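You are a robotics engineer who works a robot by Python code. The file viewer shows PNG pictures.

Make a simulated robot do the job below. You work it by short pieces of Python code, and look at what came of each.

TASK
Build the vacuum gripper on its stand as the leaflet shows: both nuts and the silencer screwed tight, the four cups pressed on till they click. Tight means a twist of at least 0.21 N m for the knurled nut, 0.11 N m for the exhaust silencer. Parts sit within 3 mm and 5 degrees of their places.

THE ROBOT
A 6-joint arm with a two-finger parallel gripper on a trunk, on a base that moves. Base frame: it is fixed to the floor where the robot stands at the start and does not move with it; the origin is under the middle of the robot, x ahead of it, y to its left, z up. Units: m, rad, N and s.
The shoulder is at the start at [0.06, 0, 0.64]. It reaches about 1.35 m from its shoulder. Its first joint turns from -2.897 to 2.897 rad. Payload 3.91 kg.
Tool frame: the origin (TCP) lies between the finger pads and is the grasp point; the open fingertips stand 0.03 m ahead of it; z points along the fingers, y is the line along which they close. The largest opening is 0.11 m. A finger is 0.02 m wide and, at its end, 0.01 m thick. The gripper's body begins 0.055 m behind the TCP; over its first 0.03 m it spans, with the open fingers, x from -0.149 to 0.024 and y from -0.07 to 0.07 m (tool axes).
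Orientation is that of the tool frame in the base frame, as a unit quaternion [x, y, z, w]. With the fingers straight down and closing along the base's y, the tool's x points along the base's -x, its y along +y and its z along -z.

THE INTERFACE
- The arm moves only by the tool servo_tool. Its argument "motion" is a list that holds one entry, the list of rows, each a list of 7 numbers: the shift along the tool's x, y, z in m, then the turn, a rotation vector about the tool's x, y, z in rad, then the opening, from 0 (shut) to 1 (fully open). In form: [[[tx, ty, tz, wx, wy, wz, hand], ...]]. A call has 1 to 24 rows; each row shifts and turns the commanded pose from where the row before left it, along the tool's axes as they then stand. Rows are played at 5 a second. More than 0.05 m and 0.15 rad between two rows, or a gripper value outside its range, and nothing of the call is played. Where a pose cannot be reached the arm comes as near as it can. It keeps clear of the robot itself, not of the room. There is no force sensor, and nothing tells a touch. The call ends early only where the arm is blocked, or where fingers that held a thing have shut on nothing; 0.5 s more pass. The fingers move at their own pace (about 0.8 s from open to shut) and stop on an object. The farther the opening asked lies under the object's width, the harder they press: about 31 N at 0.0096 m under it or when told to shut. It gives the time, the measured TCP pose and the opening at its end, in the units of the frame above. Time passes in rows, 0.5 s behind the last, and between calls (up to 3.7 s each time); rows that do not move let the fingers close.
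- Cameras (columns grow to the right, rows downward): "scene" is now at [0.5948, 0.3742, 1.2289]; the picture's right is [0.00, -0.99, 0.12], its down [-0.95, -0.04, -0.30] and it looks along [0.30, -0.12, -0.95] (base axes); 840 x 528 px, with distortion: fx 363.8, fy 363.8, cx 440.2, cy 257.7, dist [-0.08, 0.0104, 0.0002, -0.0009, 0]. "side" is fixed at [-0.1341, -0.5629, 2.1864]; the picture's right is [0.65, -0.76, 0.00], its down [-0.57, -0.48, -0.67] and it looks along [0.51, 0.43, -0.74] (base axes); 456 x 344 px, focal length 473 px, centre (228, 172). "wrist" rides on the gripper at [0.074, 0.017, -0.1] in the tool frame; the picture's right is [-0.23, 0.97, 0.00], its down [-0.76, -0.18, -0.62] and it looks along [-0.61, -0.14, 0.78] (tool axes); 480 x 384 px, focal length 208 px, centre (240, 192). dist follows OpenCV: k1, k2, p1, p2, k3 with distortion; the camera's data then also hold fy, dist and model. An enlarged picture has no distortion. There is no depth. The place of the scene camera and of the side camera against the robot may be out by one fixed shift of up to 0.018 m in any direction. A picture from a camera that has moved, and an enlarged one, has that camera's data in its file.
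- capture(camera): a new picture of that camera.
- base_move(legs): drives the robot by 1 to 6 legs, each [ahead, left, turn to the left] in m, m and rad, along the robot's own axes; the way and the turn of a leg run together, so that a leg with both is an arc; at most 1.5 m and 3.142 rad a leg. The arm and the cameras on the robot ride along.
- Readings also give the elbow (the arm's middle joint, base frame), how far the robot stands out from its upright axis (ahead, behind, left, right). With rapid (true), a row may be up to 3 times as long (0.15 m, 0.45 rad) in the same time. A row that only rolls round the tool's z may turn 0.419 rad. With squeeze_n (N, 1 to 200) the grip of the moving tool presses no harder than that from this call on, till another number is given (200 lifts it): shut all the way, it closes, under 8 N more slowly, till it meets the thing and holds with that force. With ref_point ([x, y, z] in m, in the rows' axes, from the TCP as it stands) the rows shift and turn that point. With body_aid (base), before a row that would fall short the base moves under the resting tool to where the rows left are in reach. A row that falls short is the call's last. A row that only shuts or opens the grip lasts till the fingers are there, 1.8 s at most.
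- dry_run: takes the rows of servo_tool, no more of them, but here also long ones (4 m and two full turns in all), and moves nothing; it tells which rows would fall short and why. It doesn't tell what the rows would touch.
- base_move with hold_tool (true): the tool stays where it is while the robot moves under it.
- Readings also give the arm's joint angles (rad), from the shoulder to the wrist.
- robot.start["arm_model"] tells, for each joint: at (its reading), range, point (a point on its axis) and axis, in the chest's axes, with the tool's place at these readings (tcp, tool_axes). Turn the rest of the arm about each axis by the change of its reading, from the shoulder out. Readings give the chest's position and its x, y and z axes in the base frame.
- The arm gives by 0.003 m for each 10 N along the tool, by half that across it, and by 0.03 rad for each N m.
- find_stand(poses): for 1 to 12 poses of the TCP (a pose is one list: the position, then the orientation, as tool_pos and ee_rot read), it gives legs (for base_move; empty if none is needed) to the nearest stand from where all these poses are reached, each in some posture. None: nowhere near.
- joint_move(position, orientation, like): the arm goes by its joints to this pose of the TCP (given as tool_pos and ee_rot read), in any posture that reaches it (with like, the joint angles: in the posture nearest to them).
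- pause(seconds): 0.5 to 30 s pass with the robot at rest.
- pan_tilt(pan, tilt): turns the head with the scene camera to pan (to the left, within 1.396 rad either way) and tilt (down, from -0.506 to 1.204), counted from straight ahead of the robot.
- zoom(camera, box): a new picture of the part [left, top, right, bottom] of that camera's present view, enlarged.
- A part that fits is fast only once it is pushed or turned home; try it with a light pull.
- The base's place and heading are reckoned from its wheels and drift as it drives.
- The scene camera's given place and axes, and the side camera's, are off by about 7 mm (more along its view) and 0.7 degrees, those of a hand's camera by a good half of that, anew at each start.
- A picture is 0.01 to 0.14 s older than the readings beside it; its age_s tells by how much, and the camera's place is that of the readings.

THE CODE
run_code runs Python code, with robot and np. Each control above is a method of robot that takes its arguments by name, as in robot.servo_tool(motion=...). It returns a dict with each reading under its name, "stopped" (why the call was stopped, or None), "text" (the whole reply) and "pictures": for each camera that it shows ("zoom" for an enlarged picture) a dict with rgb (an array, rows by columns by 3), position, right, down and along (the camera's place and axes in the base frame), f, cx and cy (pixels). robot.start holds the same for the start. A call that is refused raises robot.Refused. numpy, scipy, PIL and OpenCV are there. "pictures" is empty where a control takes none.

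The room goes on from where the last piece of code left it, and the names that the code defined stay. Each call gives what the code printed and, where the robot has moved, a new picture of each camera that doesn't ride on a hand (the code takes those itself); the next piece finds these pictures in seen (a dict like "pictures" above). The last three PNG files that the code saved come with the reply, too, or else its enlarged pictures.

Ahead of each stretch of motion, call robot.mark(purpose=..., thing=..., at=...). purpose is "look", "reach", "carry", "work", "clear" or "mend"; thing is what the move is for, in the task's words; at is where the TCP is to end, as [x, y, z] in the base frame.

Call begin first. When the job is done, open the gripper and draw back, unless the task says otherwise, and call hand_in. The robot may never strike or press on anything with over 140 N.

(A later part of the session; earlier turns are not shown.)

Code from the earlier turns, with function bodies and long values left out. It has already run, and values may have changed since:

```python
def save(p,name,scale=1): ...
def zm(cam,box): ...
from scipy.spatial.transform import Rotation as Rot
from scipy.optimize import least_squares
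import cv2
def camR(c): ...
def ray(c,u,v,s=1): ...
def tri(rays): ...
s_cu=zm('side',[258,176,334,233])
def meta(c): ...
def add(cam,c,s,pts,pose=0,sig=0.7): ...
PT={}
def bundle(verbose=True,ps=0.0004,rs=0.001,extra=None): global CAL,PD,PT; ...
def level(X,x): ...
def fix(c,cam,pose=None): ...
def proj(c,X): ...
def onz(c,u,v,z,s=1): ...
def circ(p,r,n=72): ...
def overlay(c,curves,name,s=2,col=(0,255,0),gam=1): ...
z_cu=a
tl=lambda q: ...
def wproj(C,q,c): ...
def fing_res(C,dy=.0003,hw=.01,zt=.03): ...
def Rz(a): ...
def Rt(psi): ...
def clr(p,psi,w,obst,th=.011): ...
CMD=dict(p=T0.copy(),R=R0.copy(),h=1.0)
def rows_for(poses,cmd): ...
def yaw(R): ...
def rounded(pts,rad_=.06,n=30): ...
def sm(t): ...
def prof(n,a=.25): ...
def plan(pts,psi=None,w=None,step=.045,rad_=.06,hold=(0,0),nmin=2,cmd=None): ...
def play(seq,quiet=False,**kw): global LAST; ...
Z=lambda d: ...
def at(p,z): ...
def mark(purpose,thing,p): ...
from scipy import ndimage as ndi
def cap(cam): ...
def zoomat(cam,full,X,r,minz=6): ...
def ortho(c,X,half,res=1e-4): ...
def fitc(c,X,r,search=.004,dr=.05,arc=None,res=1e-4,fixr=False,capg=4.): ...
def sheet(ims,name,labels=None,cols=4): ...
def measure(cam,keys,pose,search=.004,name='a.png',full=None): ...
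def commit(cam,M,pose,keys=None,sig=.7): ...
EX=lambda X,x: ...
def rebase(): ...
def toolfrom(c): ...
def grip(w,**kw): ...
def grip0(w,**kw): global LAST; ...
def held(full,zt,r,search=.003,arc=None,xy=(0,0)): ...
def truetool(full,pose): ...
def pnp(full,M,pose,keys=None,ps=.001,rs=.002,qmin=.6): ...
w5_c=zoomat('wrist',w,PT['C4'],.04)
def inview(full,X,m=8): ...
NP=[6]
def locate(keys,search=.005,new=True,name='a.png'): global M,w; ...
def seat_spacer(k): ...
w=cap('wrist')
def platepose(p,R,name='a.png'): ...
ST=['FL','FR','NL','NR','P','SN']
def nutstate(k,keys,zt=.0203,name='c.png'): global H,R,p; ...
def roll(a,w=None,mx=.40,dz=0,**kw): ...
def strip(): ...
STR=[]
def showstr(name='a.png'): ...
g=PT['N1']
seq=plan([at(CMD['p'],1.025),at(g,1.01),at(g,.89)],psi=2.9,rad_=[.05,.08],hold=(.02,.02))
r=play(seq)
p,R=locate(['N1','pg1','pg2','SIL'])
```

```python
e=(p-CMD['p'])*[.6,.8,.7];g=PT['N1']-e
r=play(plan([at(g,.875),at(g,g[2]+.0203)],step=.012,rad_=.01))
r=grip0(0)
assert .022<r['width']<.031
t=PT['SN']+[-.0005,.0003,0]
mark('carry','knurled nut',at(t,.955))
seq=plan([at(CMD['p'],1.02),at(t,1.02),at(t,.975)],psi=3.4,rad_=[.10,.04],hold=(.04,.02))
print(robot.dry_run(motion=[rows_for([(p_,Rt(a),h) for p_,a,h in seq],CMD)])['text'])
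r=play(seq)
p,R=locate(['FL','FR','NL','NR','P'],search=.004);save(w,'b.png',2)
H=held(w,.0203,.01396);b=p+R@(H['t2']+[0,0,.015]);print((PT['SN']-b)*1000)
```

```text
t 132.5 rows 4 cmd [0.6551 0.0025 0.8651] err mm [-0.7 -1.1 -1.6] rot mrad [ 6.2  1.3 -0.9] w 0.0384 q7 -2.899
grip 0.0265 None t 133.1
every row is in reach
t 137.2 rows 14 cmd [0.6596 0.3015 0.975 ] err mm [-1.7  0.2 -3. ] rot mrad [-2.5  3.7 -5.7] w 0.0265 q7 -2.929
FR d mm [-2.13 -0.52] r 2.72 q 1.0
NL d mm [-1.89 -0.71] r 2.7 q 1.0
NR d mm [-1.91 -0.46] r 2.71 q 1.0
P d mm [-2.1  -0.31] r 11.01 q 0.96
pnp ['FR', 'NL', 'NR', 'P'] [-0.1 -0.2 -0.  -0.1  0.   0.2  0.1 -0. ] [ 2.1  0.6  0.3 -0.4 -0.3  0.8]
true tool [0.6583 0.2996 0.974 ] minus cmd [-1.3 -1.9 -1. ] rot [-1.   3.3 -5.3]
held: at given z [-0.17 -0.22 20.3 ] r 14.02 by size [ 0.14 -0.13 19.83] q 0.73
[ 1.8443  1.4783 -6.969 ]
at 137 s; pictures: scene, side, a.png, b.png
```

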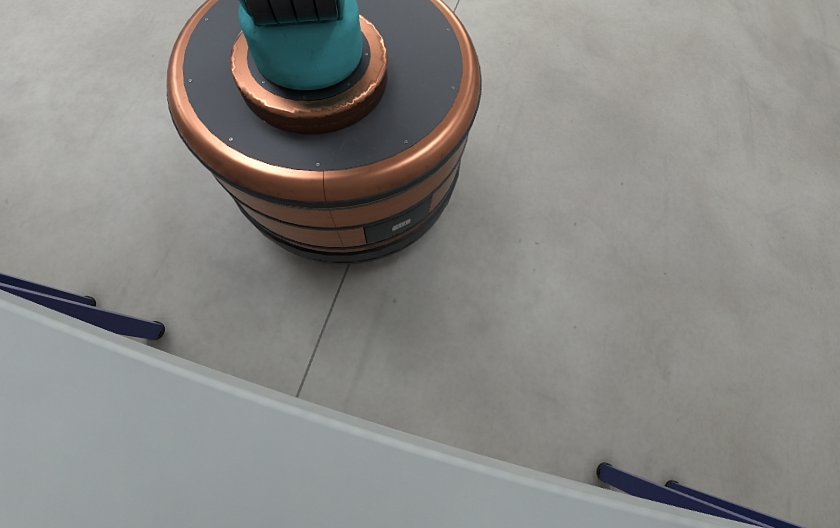

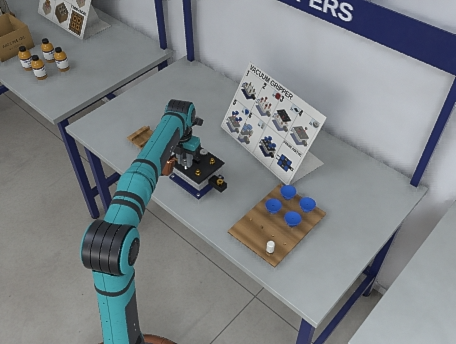

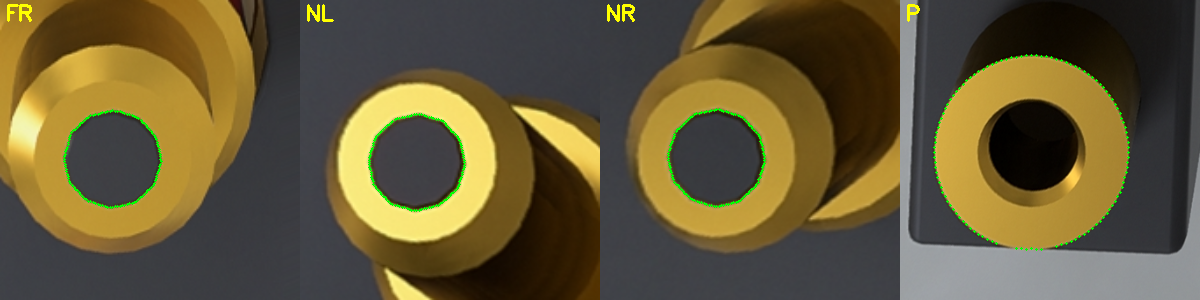

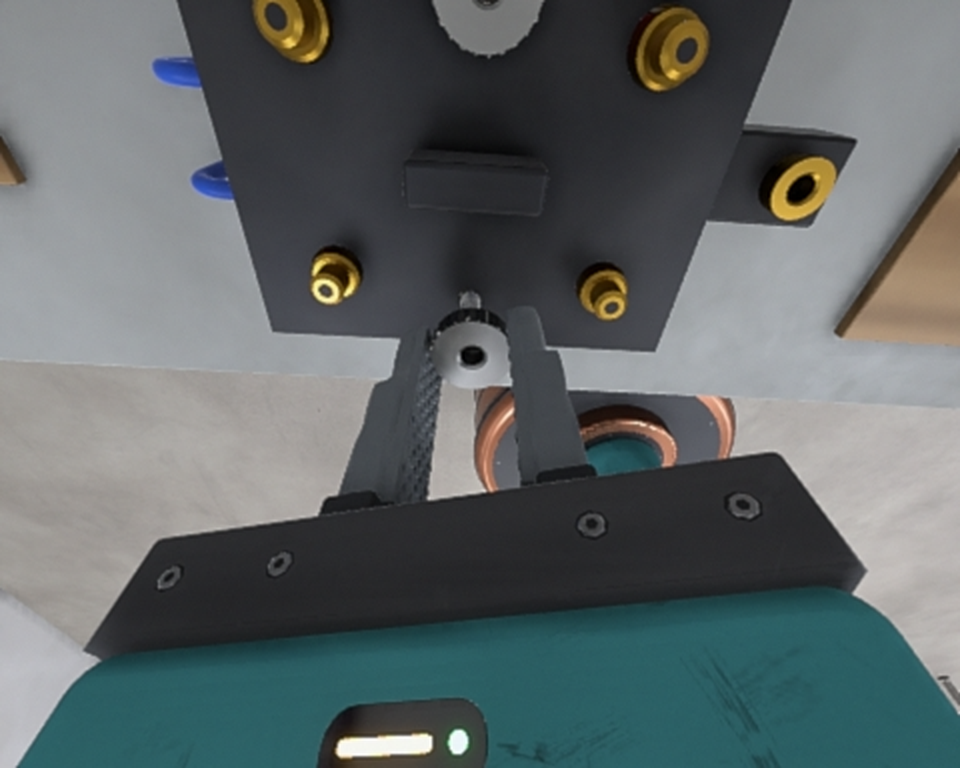

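```python
d=PT['SN']-b
r=play(plan([CMD['p']+[d[0]*.85,d[1]*.8,d[2]]],step=.006))
nutstate('SN',['FR','NL','NR','P'],zt=.020);
```

```text
t 137.9 rows 2 cmd [0.6612 0.3027 0.968 ] err mm [-2.1  0.2 -1.7] rot mrad [-2.5  3.7 -5.7] w 0.0265 q7 -2.927
true tool [0.6612 0.3014 0.9665] minus cmd [-0.  -1.3 -1.5] rot [-1.7  4.2 -5.3]
held: at given z [ 0.04 -0.17 20.  ] r 13.98 by size [ 0.15 -0.14 19.84] q 0.77
nut top - stud top [ 1.08  0.29 14.54] on axis 13.01
at 138 s; pictures: scene, side, c.png
```

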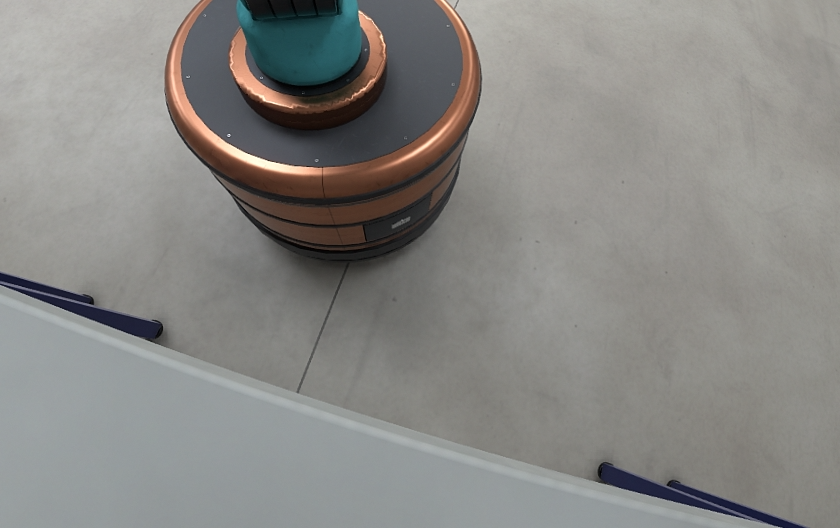

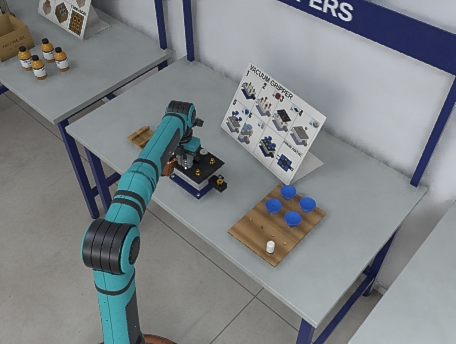

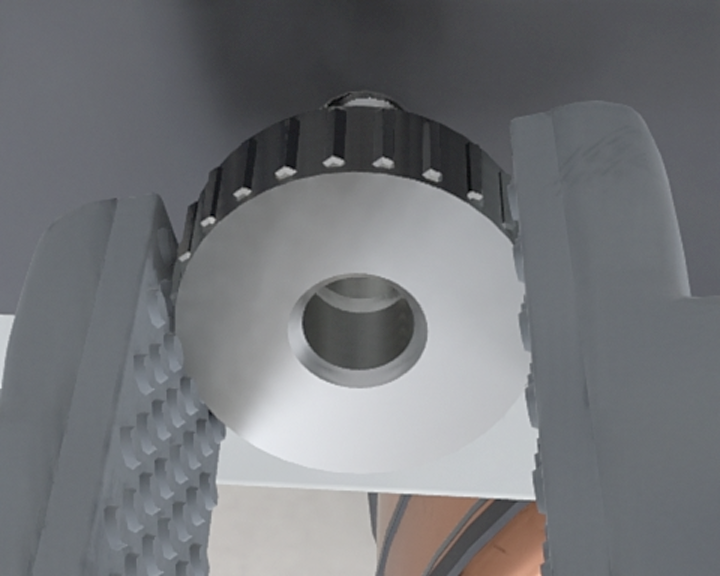

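```python
q=CMD['p']+[-.0007,-.0002,0]
r=play([(q-Z(d_),CMD['psi'],0) for d_ in (.0005,.003,.007,.0105,.0125)])
nutstate('SN',['FR','NL','NR','P','SN'],zt=.020);
```

```text
t 139.1 rows 5 cmd [0.6605 0.3025 0.9555] err mm [-0.3 -1.2  0.4] rot mrad [-0.5  4.  -7.7] w 0.0265 q7 -2.927
true tool [0.6604 0.3011 0.9565] minus cmd [-0.  -1.4  0.9] rot [-0.6  3.2 -5.5]
held: at given z [ 0.07 -0.13 20.  ] r 13.95 by size [ 0.   -0.15 20.11] q 0.77
nut top - stud top [ 0.22 -0.03  4.19] on axis 3.87
at 139 s; pictures: scene, side, c.png
```

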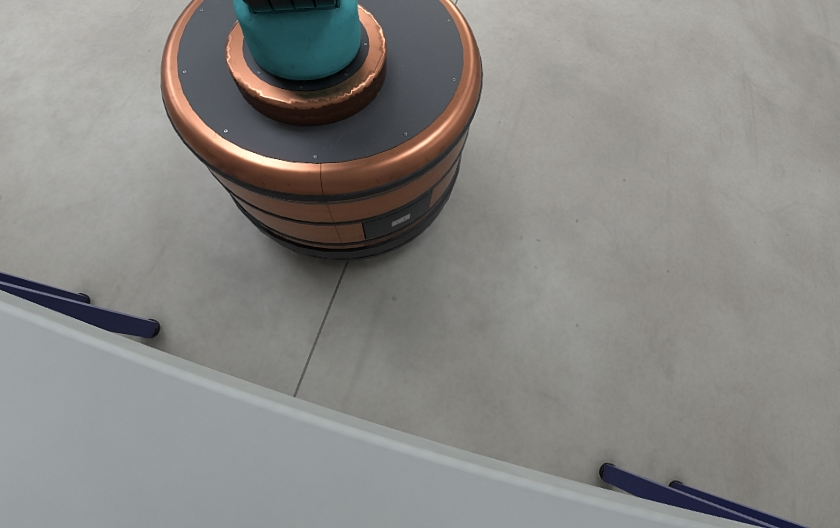

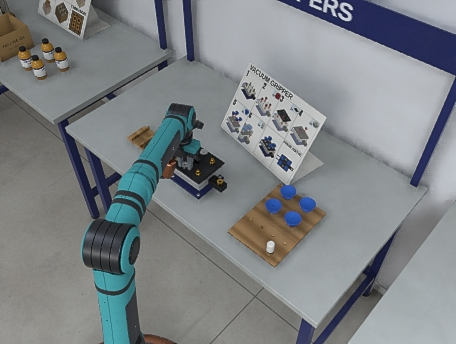

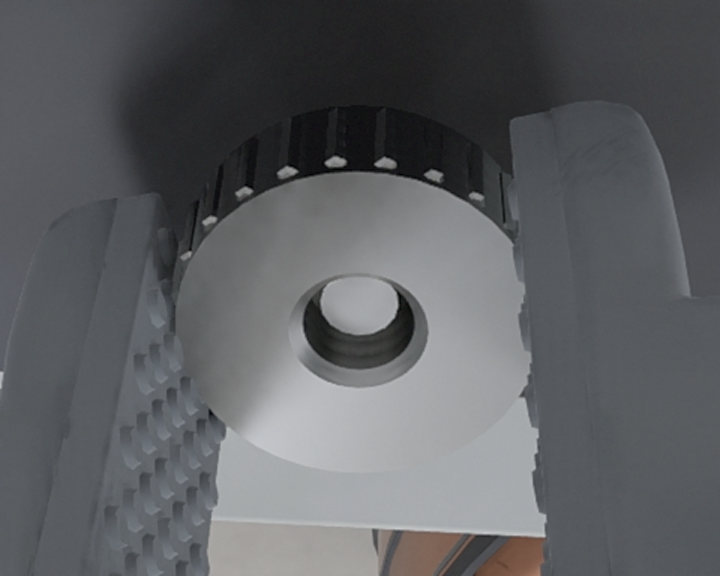

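```python
mark('work','knurled nut',CMD['p']-Z(.004))
SK=['FL','FR','NL','NR','P','SN']
r=roll(5.85,dz=.0002)
h=nutstate('SN',SK,zt=.020)
assert h<.0032
for i in range(3):
    grip0(.036)
    r=roll(-5.86);assert not r['stopped']
    grip0(0)
    r=roll(5.86,dz=.0011);assert not r['stopped']
    h2=nutstate('SN',SK,zt=.019)
    assert .0008<h-h2<.0015;h=h2
```

```text
t 142.8 rows 16 cmd [0.6605 0.3025 0.9553] err mm [-1.3 -0.2 -0.5] rot mrad [-1.9 -0.7 -4.5] w 0.0265 q7 2.923
true tool [0.6603 0.3013 0.9553] minus cmd [-0.1 -1.2 -0. ] rot [-4.4 -1.3 -2.5]
held: at given z [ 0.05 -0.09 20.  ] r 13.96 by size [ 0.07 -0.08 19.97] q 0.78
nut top - stud top [0.26 0.1  3.15] on axis 2.74
grip 0.0355 None t 143.4
t 147.4 rows 16 cmd [0.6605 0.3025 0.9553] err mm [-0.8 -1.2 -2.6] rot mrad [ 3.7  2.5 -3.6] w 0.0355 q7 -2.941
grip 0.0265 None t 148.0
t 151.9 rows 16 cmd [0.6605 0.3025 0.9542] err mm [-1.4 -1.3 -1.8] rot mrad [-5.6 -2.  -6.4] w 0.0265 q7 2.925
true tool [0.6597 0.3008 0.9528] minus cmd [-0.8 -1.7 -1.4] rot [-4.1 -3.2 -4.4]
held: at given z [ 0.66 -0.14 19.  ] r 13.95 by size [ 0.63 -0.15 19.05] q 0.72
nut top - stud top [ 0.05 -0.01  1.59] on axis 1.53
grip 0.0364 None t 152.7
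t 156.5 rows 16 cmd [0.6605 0.3025 0.9542] err mm [-0.2  1.  -1.4] rot mrad [-0.3  2.  -5.6] w 0.0364 q7 -2.937
grip 0.0264 None t 157.1
t 160.8 rows 16 cmd [0.6605 0.3025 0.9531] err mm [ 0.2  0.9 -1.7] rot mrad [-3.8 -1.4 -0. ] w 0.0263 q7 2.918
true tool [0.6605 0.3013 0.9524] minus cmd [ 0.1 -1.2 -0.7] rot [-2.   0.2 -0.6]
held: at given z [ 0.19 -0.03 19.  ] r 13.91 by size [-0.11 -0.11 19.45] q 0.72
nut top - stud top [0.27 0.07 0.8 ] on axis 0.41
grip 0.0363 None t 161.4
t 165.2 rows 16 cmd [0.6605 0.3025 0.9531] err mm [-0.8  0.6 -2.6] rot mrad [-2.  -0.3 -5.6] w 0.0363 q7 -2.937
grip 0.0265 None t 165.8
t 169.5 rows 16 cmd [0.6605 0.3025 0.952 ] err mm [-1.4 -0.6 -2.8] rot mrad [-1.2 -2.6 -1.9] w 0.0265 q7 2.923
true tool [0.6608 0.3016 0.9501] minus cmd [ 0.3 -0.9 -1.9] rot [-2.2 -3.7 -3.6]
held: at given z [-1.03 -0.22 19.  ] r 14.03 by size [-0.62 -0.11 18.4 ] q 0.72
nut top - stud top [ 0.23  0.06 -0.43] on axis -0.77
at 170 s; pictures: scene, side, c.png
```

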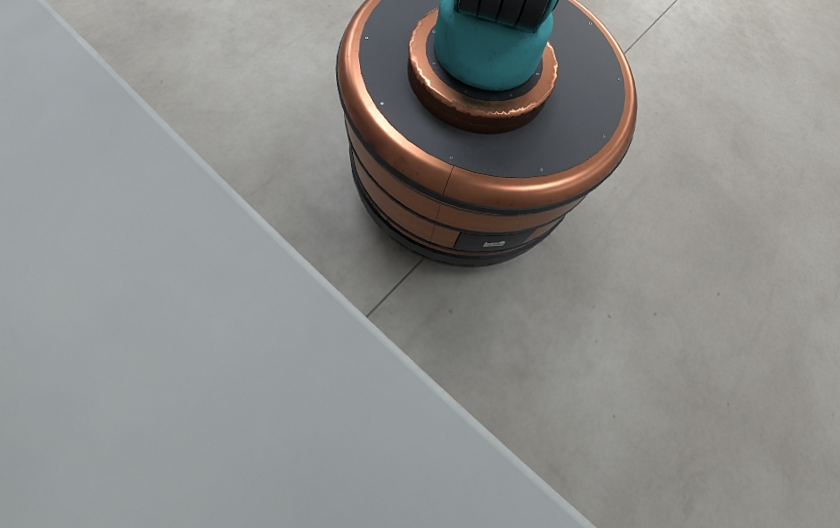

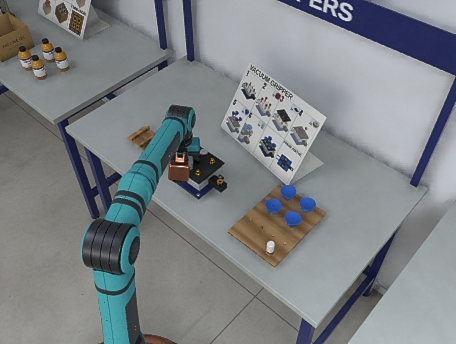

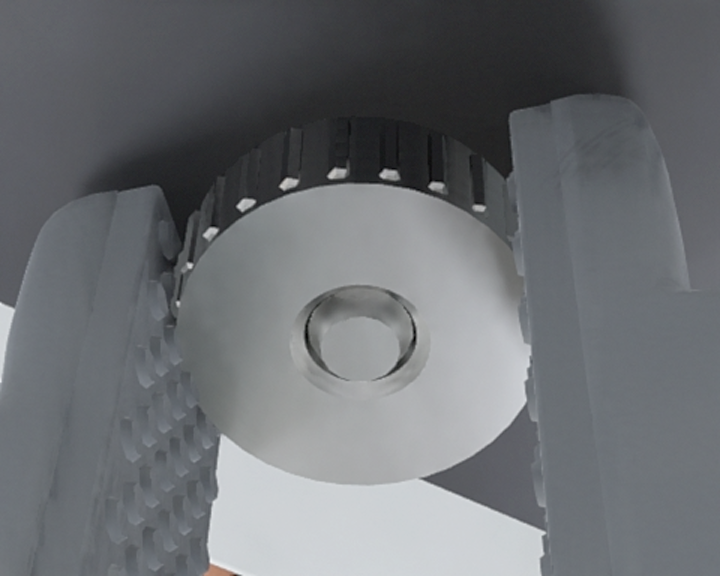

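```python
grip0(.036)
r=roll(-3.9)
grip0(0)
STR.clear();nutstate('SN',SK,zt=.019,name=None);STR.append(strip())
r=play([(CMD['p'],CMD['psi']-a,0) for a in np.cumsum([.2,.38,.38,.38,.35,.3,.25,.2,.12])])
nutstate('SN',SK,zt=.019);STR.append(strip())
r=play([(CMD['p'],CMD['psi']-a,0) for a in (.1,.25,.38)])
nutstate('SN',SK,zt=.019);STR.append(strip());showstr()
```

```text
grip 0.0357 None t 170.1
t 172.8 rows 11 cmd [0.6605 0.3025 0.952 ] err mm [-0.6  1.5 -2.1] rot mrad [-2.8  0.2  4.8] w 0.0357 q7 -0.984
grip 0.0268 None t 173.5
true tool [0.6599 0.3013 0.9497] minus cmd [-0.5 -1.2 -2.3] rot [ 3.   0.3 -3.3]
held: at given z [-0.33 -0.33 19.  ] r 14.09 by size [ 0.42 -0.12 17.9 ] q 0.72
nut top - stud top [-0.12 -0.31 -0.32] on axis -0.79
t 175.7 rows 9 cmd [0.6605 0.3025 0.952 ] err mm [-1.   0.8 -4.1] rot mrad [-3.8 -2.3  1.7] w 0.0269 q7 1.578
true tool [0.6597 0.3022 0.9493] minus cmd [-0.7 -0.3 -2.8] rot [-1.6 -3.5  2.2]
held: at given z [-1.5  -0.31 19.  ] r 14.08 by size [-0.8  -0.12 17.99] q 0.67
nut top - stud top [-0.04  0.16 -0.88] on axis -1.11
t 176.8 rows 3 cmd [0.6605 0.3025 0.952 ] err mm [-0.9  0.8 -3.7] rot mrad [-1.1 -7.1  2.7] w 0.0264 q7 1.958
true tool [0.66   0.3021 0.9496] minus cmd [-0.4 -0.4 -2.4] rot [-3.1 -7.4  3. ]
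held: at given z [-1.12 -0.2  19.  ] r 14.05 by size [-0.59 -0.06 18.24] q 0.7
nut top - stud top [ 0.06  0.25 -0.77] on axis -1.13
at 177 s; pictures: scene, side, c.png, a.png
```

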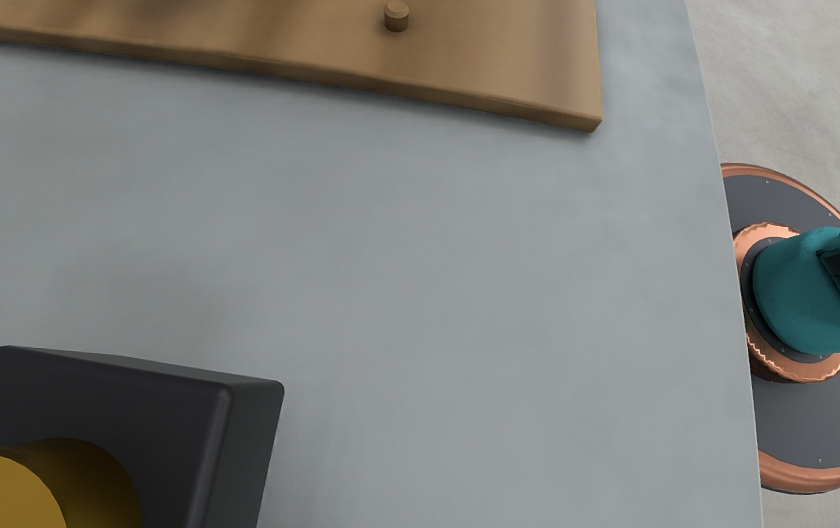

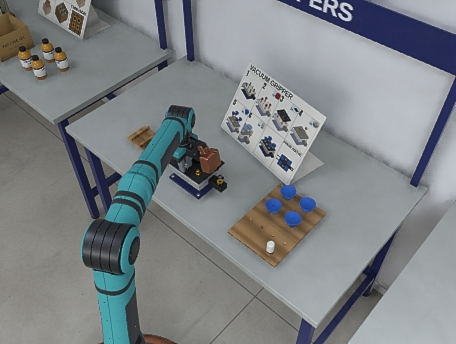

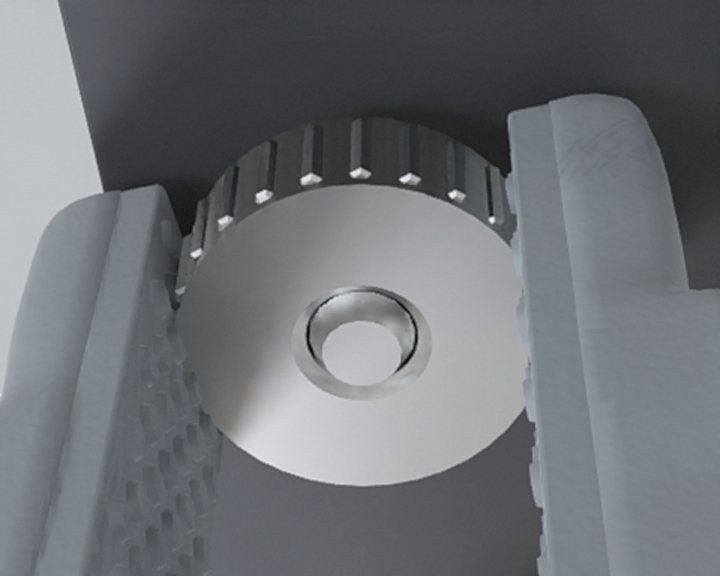

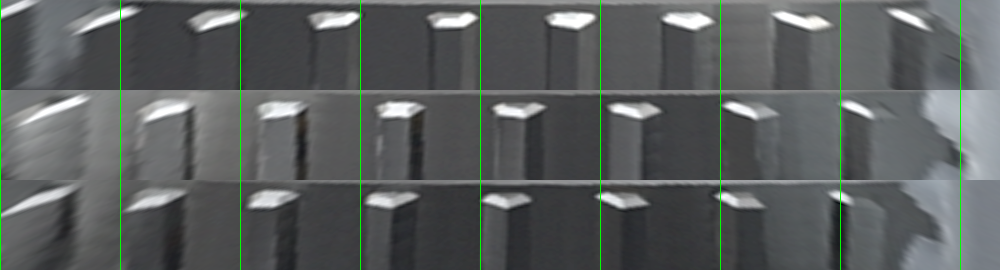

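```python
for i in range(2):
    r=play([(CMD['p'],CMD['psi']-a,0) for a in (.09,.18)])
    nutstate('SN',SK,zt=.019);STR.append(strip())
showstr()
```

```text
t 177.9 rows 2 cmd [0.6605 0.3025 0.952 ] err mm [-0.7  0.8 -3.6] rot mrad [ 1.3 -1.5  8.6] w 0.0265 q7 2.129
true tool [0.6604 0.3022 0.9498] minus cmd [-0.1 -0.3 -2.2] rot [ 1.1 -0.8  9.2]
held: at given z [-1.13 -0.22 19.  ] r 14.03 by size [-0.73 -0.11 18.41] q 0.69
nut top - stud top [ 0.09  0.24 -0.75] on axis -1.1
t 178.8 rows 2 cmd [0.6605 0.3025 0.952 ] err mm [ 0.6  0.3 -3. ] rot mrad [-0.4 -2.8  7. ] w 0.0266 q7 2.313
true tool [0.6605 0.3022 0.9498] minus cmd [ 0.  -0.3 -2.2] rot [ 0.5 -3.7  7.3]
held: at given z [-1.15 -0.17 19.  ] r 14.01 by size [-0.88 -0.1  18.61] q 0.73
nut top - stud top [ 0.12  0.14 -0.99] on axis -1.25
at 179 s; pictures: scene, side, c.png, a.png
```

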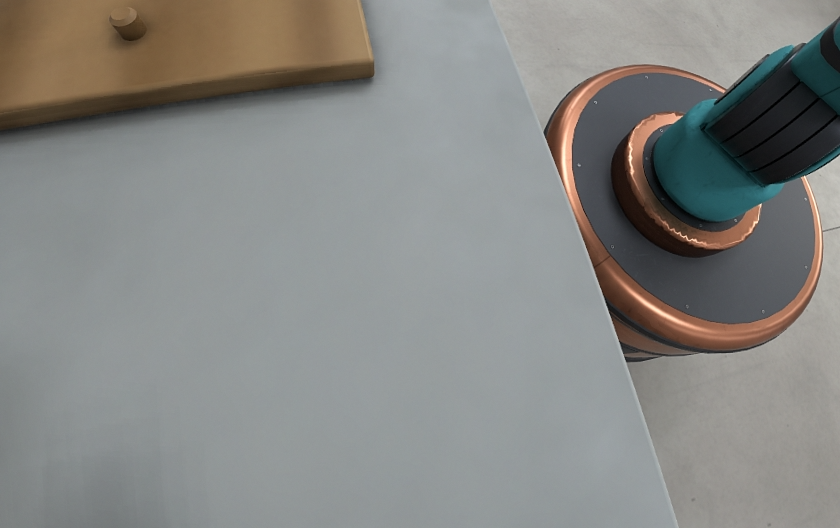

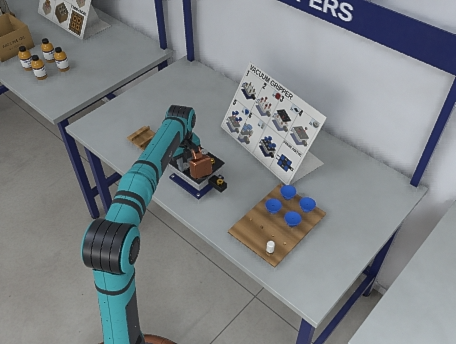

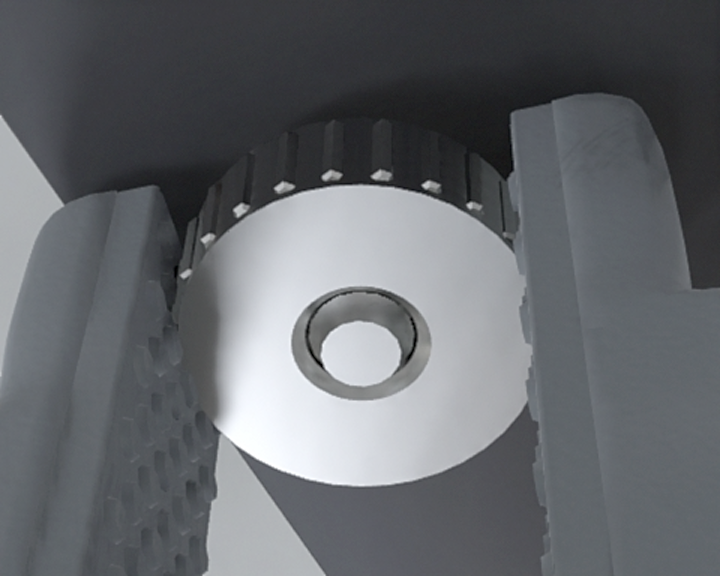

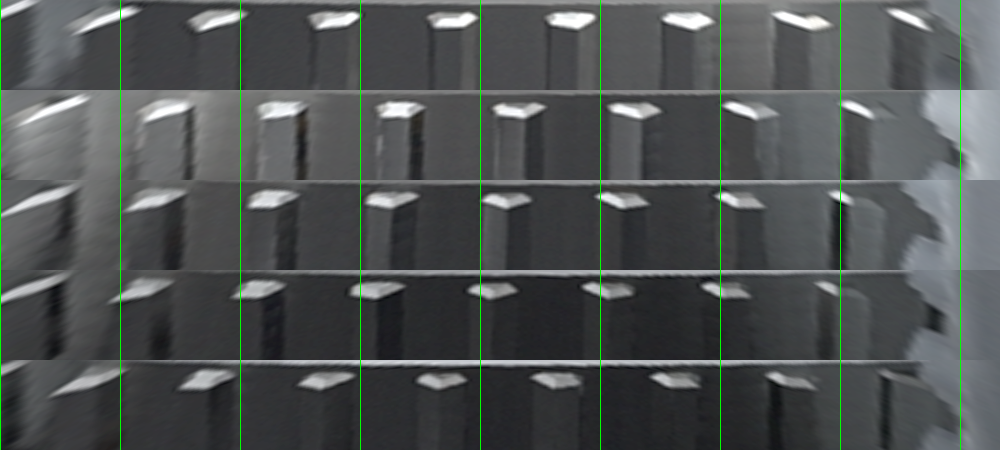

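```python
mark('clear','knurled nut',at(CMD['p'],1.0))
grip0(.038)
nutstate('SN',SK,zt=.019,name=None);STR.append(strip());showstr('c.png')
c1=fix(z_cu,'scene',0);c2=fix(w5_c,'wrist',5);c3=fix(s_cu,'side',0)
rs=[]
for c in(c1,c2,c3):
    f=fitc(c,PT['C4']+Z(.009),.029,.004,dr=.02,res=2e-4);print(f['X'],f['r'],f['q']);d=f['X']-c['position'];rs.append((c['position'],d/np.linalg.norm(d)))
print(tri(rs),PT['C4'])
zl=tri(rs)[0][2]
cv=[circ(at(PT['C4'],z_),r_) for z_,r_ in((zl,.029),(.8288,.0105),(.848,.022))]
overlay(c1,cv,'a.png',1.5);overlay(c2,cv,'b.png',2);
```

```text
grip 0.0378 None t 179.3
true tool [0.6598 0.3015 0.9504] minus cmd [-0.6 -1.1 -1.6] rot [-0.2 -3.8 -1.2]
held: at given z [ 0.17  0.37 19.  ] r 13.93 by size [ 0.02  0.33 19.21] q 0.98
nut top - stud top [ 0.14  0.15 -0.98] on axis -1.27
[ 0.7553 -0.1054  0.8697] 0.028807801504775153 0.95
[ 0.7551 -0.1067  0.8697] 0.02859867313167377 0.9916666666666667
[ 0.7545 -0.1091  0.8697] 0.029090635054743786 0.9416666666666667
(array([ 0.7561, -0.1083,  0.8676]), [0.2, 0.1, 0.1]) [ 0.756  -0.1082  0.8607]
at 179 s; pictures: scene, side, c.png, a.png, b.png
```

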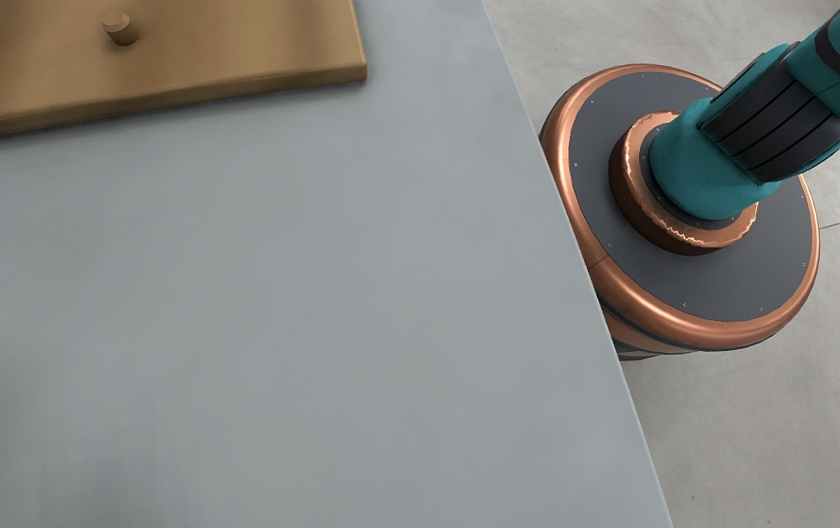

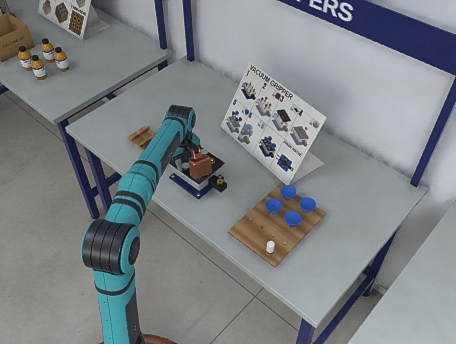

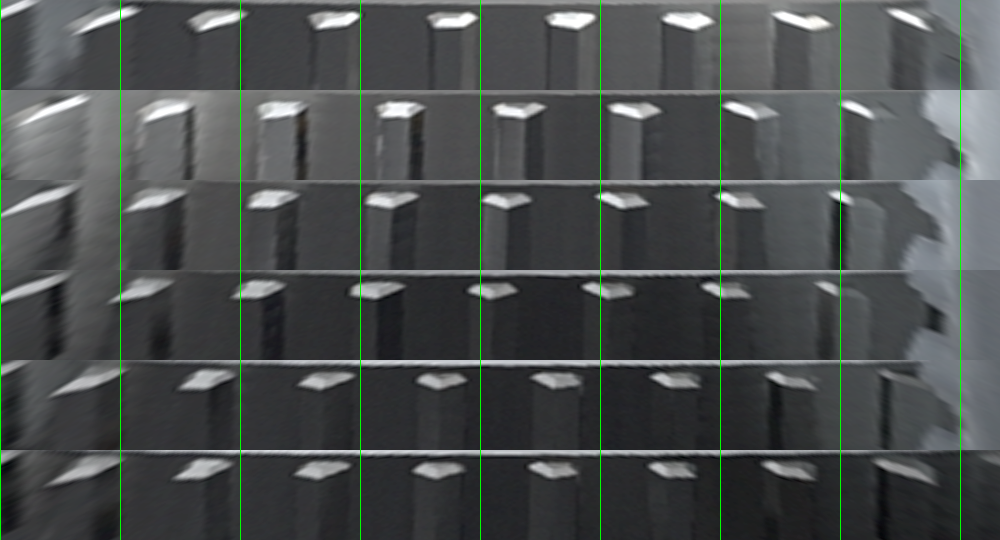

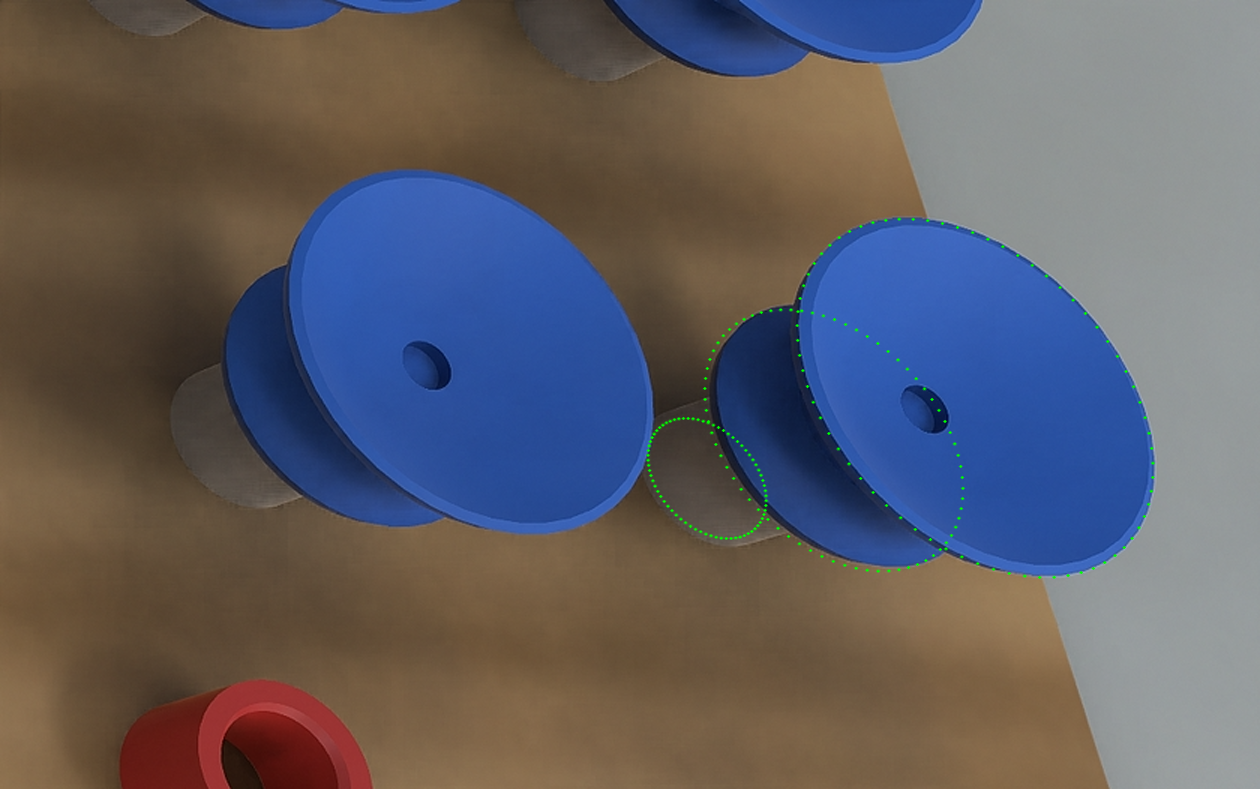

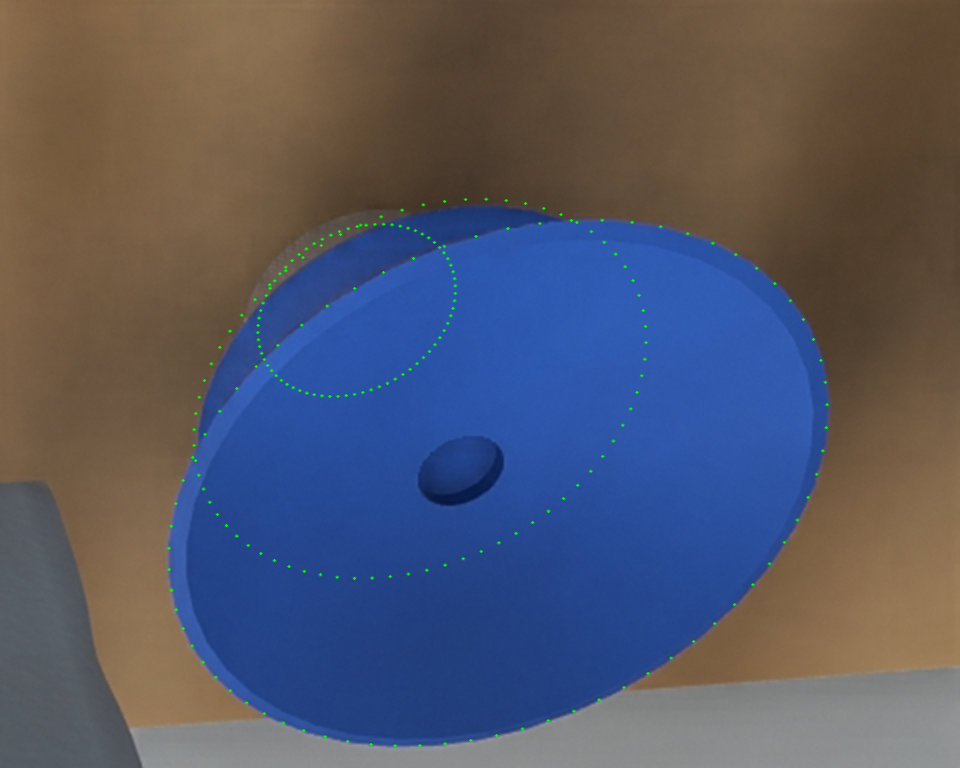

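```python
g=PT['C3']
PSC=np.radians(-47)
mark('reach','suction cup',at(g,.884))
r=play(plan([at(CMD['p'],1.03),at(g,1.02),at(g,.925)],psi=PSC,w=.068,rad_=[.05,.07],hold=(.035,.02)))
p,R=locate(['C1','C2','C3','C4','pg1','pg2','SIL'],search=.004);save(w,'b.png',2)
```

```text
t 183.5 rows 14 cmd [ 0.7595 -0.0231  0.925 ] err mm [-1.   1.2 -2.5] rot mrad [ 1.4  8.1 -5. ] w 0.0686 q7 0.792
C1 d mm [ 2.63 -3.87] r 3.48 q 0.22
C3 d mm [ 0.71 -0.39] r 3.93 q 0.99
C4 d mm [ 0.84 -0.06] r 3.92 q 1.0
pg1 d mm [ 1.17 -0.57] r 3.48 q 0.99
pg2 d mm [ 1.15 -0.42] r 3.49 q 1.0
SIL d mm [1.55 0.07] r 9.42 q 0.95
pnp ['C3', 'C4', 'pg1', 'pg2', 'SIL'] [ 0.6  0.2  0.1 -0.  -0.5  0.1 -0.1 -0.1 -0.1 -0.3] [-0.9  0.7  0.7  0.4  0.3 -0.4]
true tool [ 0.7585 -0.0227  0.9232] minus cmd [-1.   0.4 -1.8] rot [ 1.5  3.9 -4.8]
at 184 s; pictures: scene, side, a.png, b.png
```

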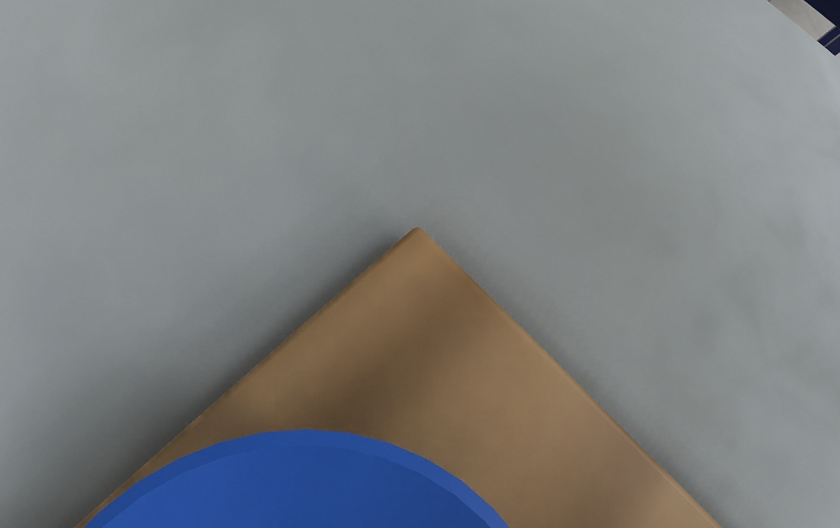

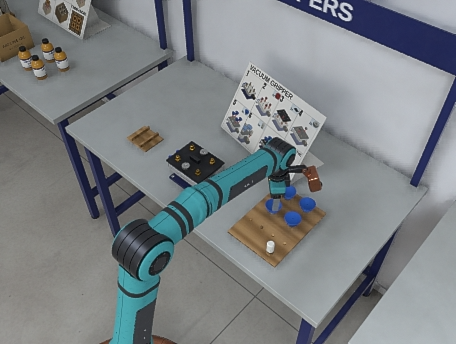

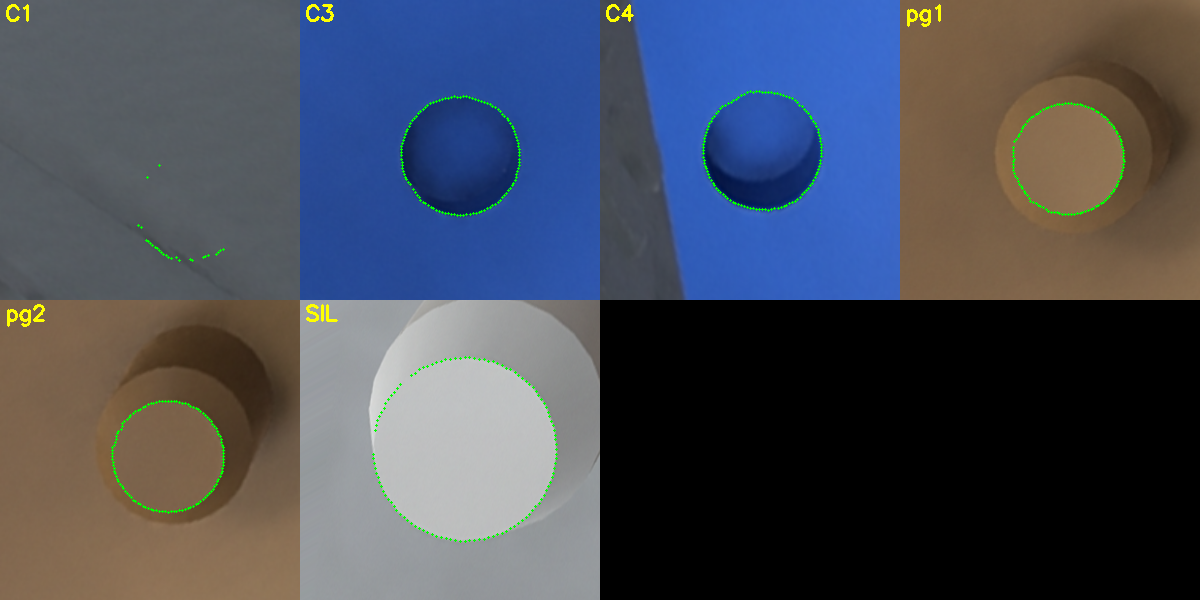

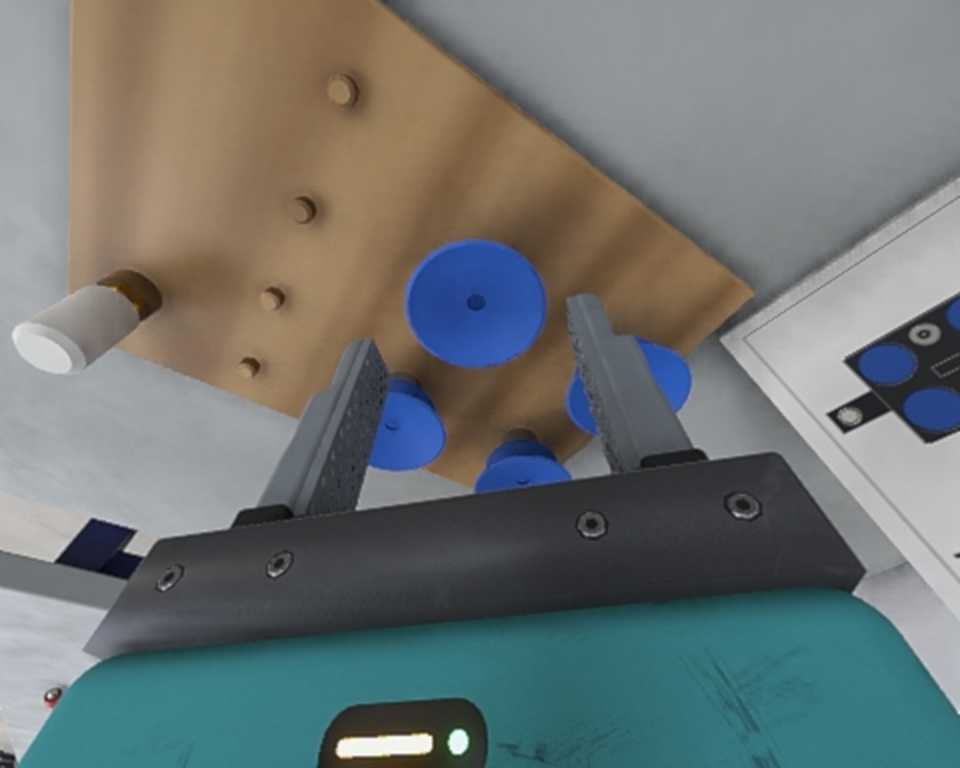

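```python
def edgepts(c,C,Rm,r,win,n=180):
    t=np.linspace(0,2*np.pi,n,endpoint=False);d=np.arange(-win,win+1e-9,2.5e-5)
    U=np.stack([np.cos(t),np.sin(t),0*t],1)@Rm.T
    X=C+(r+d)[None,:,None]*U[:,None,:];uv=proj(c,X)
    im=cv2.GaussianBlur(np.asarray(c['rgb']).astype(np.float32),(0,0),.8)
    S=np.stack([ndi.map_coordinates(im[...,k],[uv[...,1]-.5,uv[...,0]-.5],order=3,mode='nearest') for k in range(3)],-1)
    G=np.linalg.norm(ndi.gaussian_filter1d(S,4,axis=1,order=1,mode='nearest'),axis=-1)
    k=G.argmax(1);I=np.arange(n);ok=(k>2)&(k<len(d)-3)&(G[I,k]>.25)
    return uv[I,k][ok]
CUP=[(0,.029),(0,.0272),(.007,.00395)]
def cuppose(C0,model=None,name='c.png',pose=None,hgt=.039,free=False,rz=.036):
    model=model or CUP;z=zoomat('wrist',w,C0,rz);c=fix(z,'wrist',NP[0])
    f=fitc(c,C0,model[0][1],.004,dr=.04,res=2e-4);C0=c['position']+(f['X']-c['position'])*model[0][1]/f['r']
    x=np.zeros(5);o=c['position'];Rc=camR(c)
    def pose_(x): return C0+x[:3],Rot.from_rotvec([x[3],x[4],0]).as_matrix()
    for win in(.0009,.0006,.0004):
        C,Rm=pose_(x);E=[edgepts(c,C-Rm[:,2]*dz,Rm,r_,win) for dz,r_ in model]
        D=[np.c_[(e-[c['cx'],c['cy']])/c['f'],np.ones(len(e))]@Rc.T for e in E]
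        def res(x,sep=False):
            C,Rm=pose_(x);n=Rm[:,2];out=[]
            for (dz,r_),d in zip(model,D):
                cc=C-n*dz;X=o+d*(((cc-o)@n)/(d@n))[:,None];out.append((np.linalg.norm(X-cc,axis=1)-r_)*1e4)
            return out if sep else np.concatenate(out)
        x=least_squares(res,x,loss='cauchy',f_scale=.7,x_scale=[.001]*3+[.02]*2).x
    C,Rm=pose_(x);rr=res(x,True)
    print('ring res',[(len(a),round(float(np.median(a))/10,3),round(float((abs(a)<1.5).mean()),2)) for a in rr if len(a)],'tilt mrad',(x[3:]*1000).round(1),'top in tool',(R.T@(C-p)*1000).round(2))
    if name:
        t=np.linspace(0,2*np.pi,60);U=np.stack([np.cos(t),np.sin(t),0*t],1)@Rm.T
        overlay(c,[C-Rm[:,2]*dz+r_*U for dz,r_ in model],name,1.6)
    return C,Rm[:,2],C-Rm[:,2]*hgt
e=(p-CMD['p'])*[.6,.6,1];g=PT['C3']-e
r=play(plan([at(g,.905),at(g,g[2]+.007+.016)],step=.018,rad_=.015))
TR=['pg1','pg2','SIL']
p,R=locate(['C3']+TR,search=.003,name=None)
C,n_,B=cuppose(PT['C3']+Z(.007),name=None);print(C,B,PT['C3'])
r=grip0(0,squeeze_n=31)
p,R=locate(TR,search=.003,name=None)
C,n_,B=cuppose(PT['C3']+Z(.007));print(C,B)
```

```text
t 184.7 rows 4 cmd [ 0.7601 -0.0234  0.8856] err mm [-0.2  0.5 -1.9] rot mrad [ 1.4  8.1 -5. ] w 0.0686 q7 0.792
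C3 d mm [-1.03 -0.54] r 3.92 q 1.0
pg1 d mm [-0.27 -0.9 ] r 3.47 q 1.0
pg2 d mm [-0.3 -0.6] r 3.48 q 1.0
pnp ['C3', 'pg1', 'pg2'] [ 0.4  0.3 -0.3  0.1  0.1 -0.3] [0.6 1.2 1.1 0.5 0.3 0.2]
true tool [ 0.7594 -0.0225  0.8843] minus cmd [-0.7  0.9 -1.3] rot [ 1.5  6.3 -4.4]
ring res [(180, -0.021, 0.97), (145, 0.219, 0.43), (180, -0.002, 1.0)] tilt mrad [-0.3 -0.2] top in tool [-0.26 -0.27 16.14]
[ 0.7593 -0.0229  0.8681] [ 0.7593 -0.0229  0.8291] [ 0.7595 -0.0231  0.8607]
grip 0.0562 None t 185.7
pg1 d mm [-0.08 -0.59] r 3.49 q 1.0
pg2 d mm [-0.18 -0.5 ] r 3.49 q 0.99
pnp ['pg1', 'pg2'] [-0.2 -0.2  0.3  0.3] [0.2 0.7 0.2 0.2 0.  0.6]
true tool [ 0.7594 -0.0225  0.8837] minus cmd [-0.7  0.8 -1.8] rot [ 2.6 -2.2 -5.6]
ring res [(178, -0.023, 0.87), (133, 0.191, 0.45), (180, -0.022, 1.0)] tilt mrad [ 3.1 -6.3] top in tool [ 0.06 -0.21 15.52]
[ 0.7592 -0.0226  0.8682] [ 0.7595 -0.0225  0.8292]
at 186 s; pictures: scene, side, c.png
```

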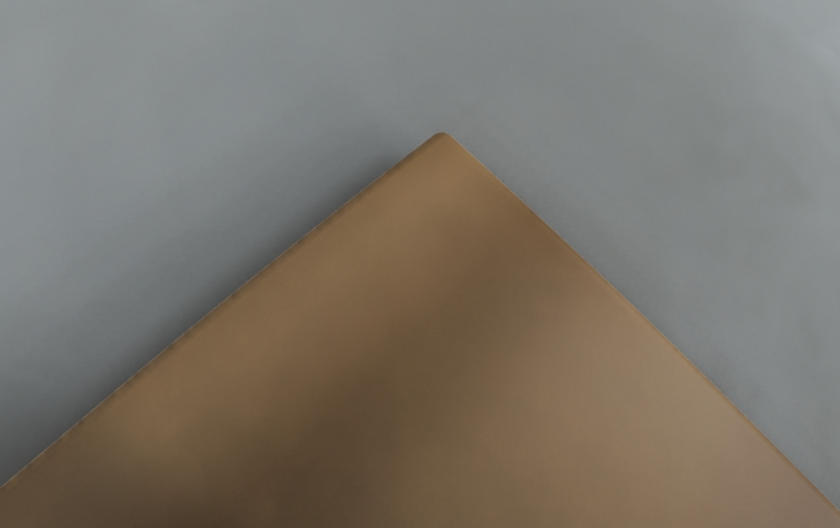

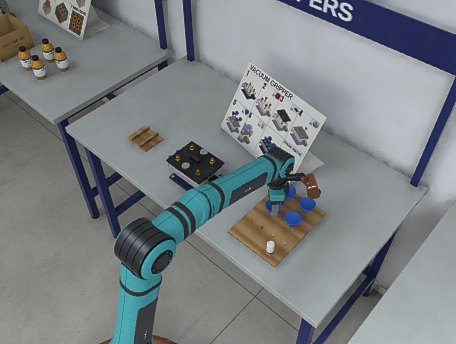

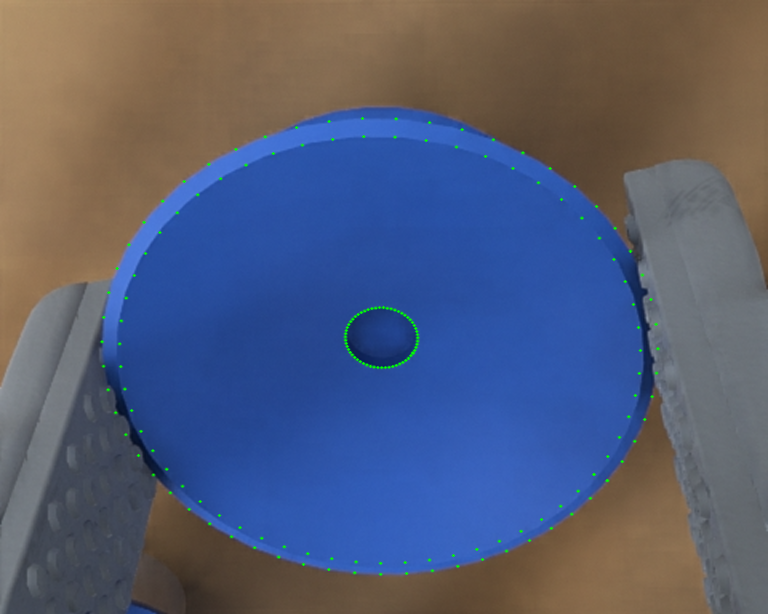

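```python
CUP=[(0,.029),(.007,.00395)]
def carry_cup(k,psi=None):
    t=PT[k]
    mark('carry','suction cup',at(t,.977))
    return play(plan([at(CMD['p'],1.05),at(t,1.05),at(t,.999)],psi=psi,step=.04,rad_=[.11,.04],hold=(.05,.03)))
r=carry_cup('FL')
p,R=locate(['NL','NR','FR','SN','P'],search=.004);save(w,'b.png',2)
C,n_,B=cuppose(p+R@[0,0,.0155]);print('stem - bottom',(PT['FL']-B)*1000)
```

```text
t 190.1 rows 17 cmd [0.746  0.3498 0.999 ] err mm [-0.5  1.5 -1.7] rot mrad [ 1.8 -0.8 -5. ] w 0.0562 q7 1.3
NL d mm [0.36 0.72] r 2.72 q 1.0
NR d mm [0.47 1.02] r 2.7 q 1.0
FR d mm [3.65 3.84] r 2.54 q 0.33
SN d mm [0.43 0.79] r 3.01 q 0.98
P d mm [0.41 1.08] r 10.99 q 0.63
pnp ['NL', 'NR', 'SN'] [ 0.1  0.2 -0.2  0.1  0.1 -0.2] [-0.3 -0.5  0.4 -0.3  0.2 -0.5]
true tool [0.7444 0.3511 0.9968] minus cmd [-1.5  1.3 -2.2] rot [ 1.5 -0.8 -4.3]
ring res [(178, 0.001, 0.85), (180, 0.0, 1.0)] tilt mrad [ 0.4 -6.1] top in tool [-0.16 -0.25 15.86]
stem - bottom [ 1.3714 -1.0537 -7.4317]
at 190 s; pictures: scene, side, a.png, b.png, c.png
```

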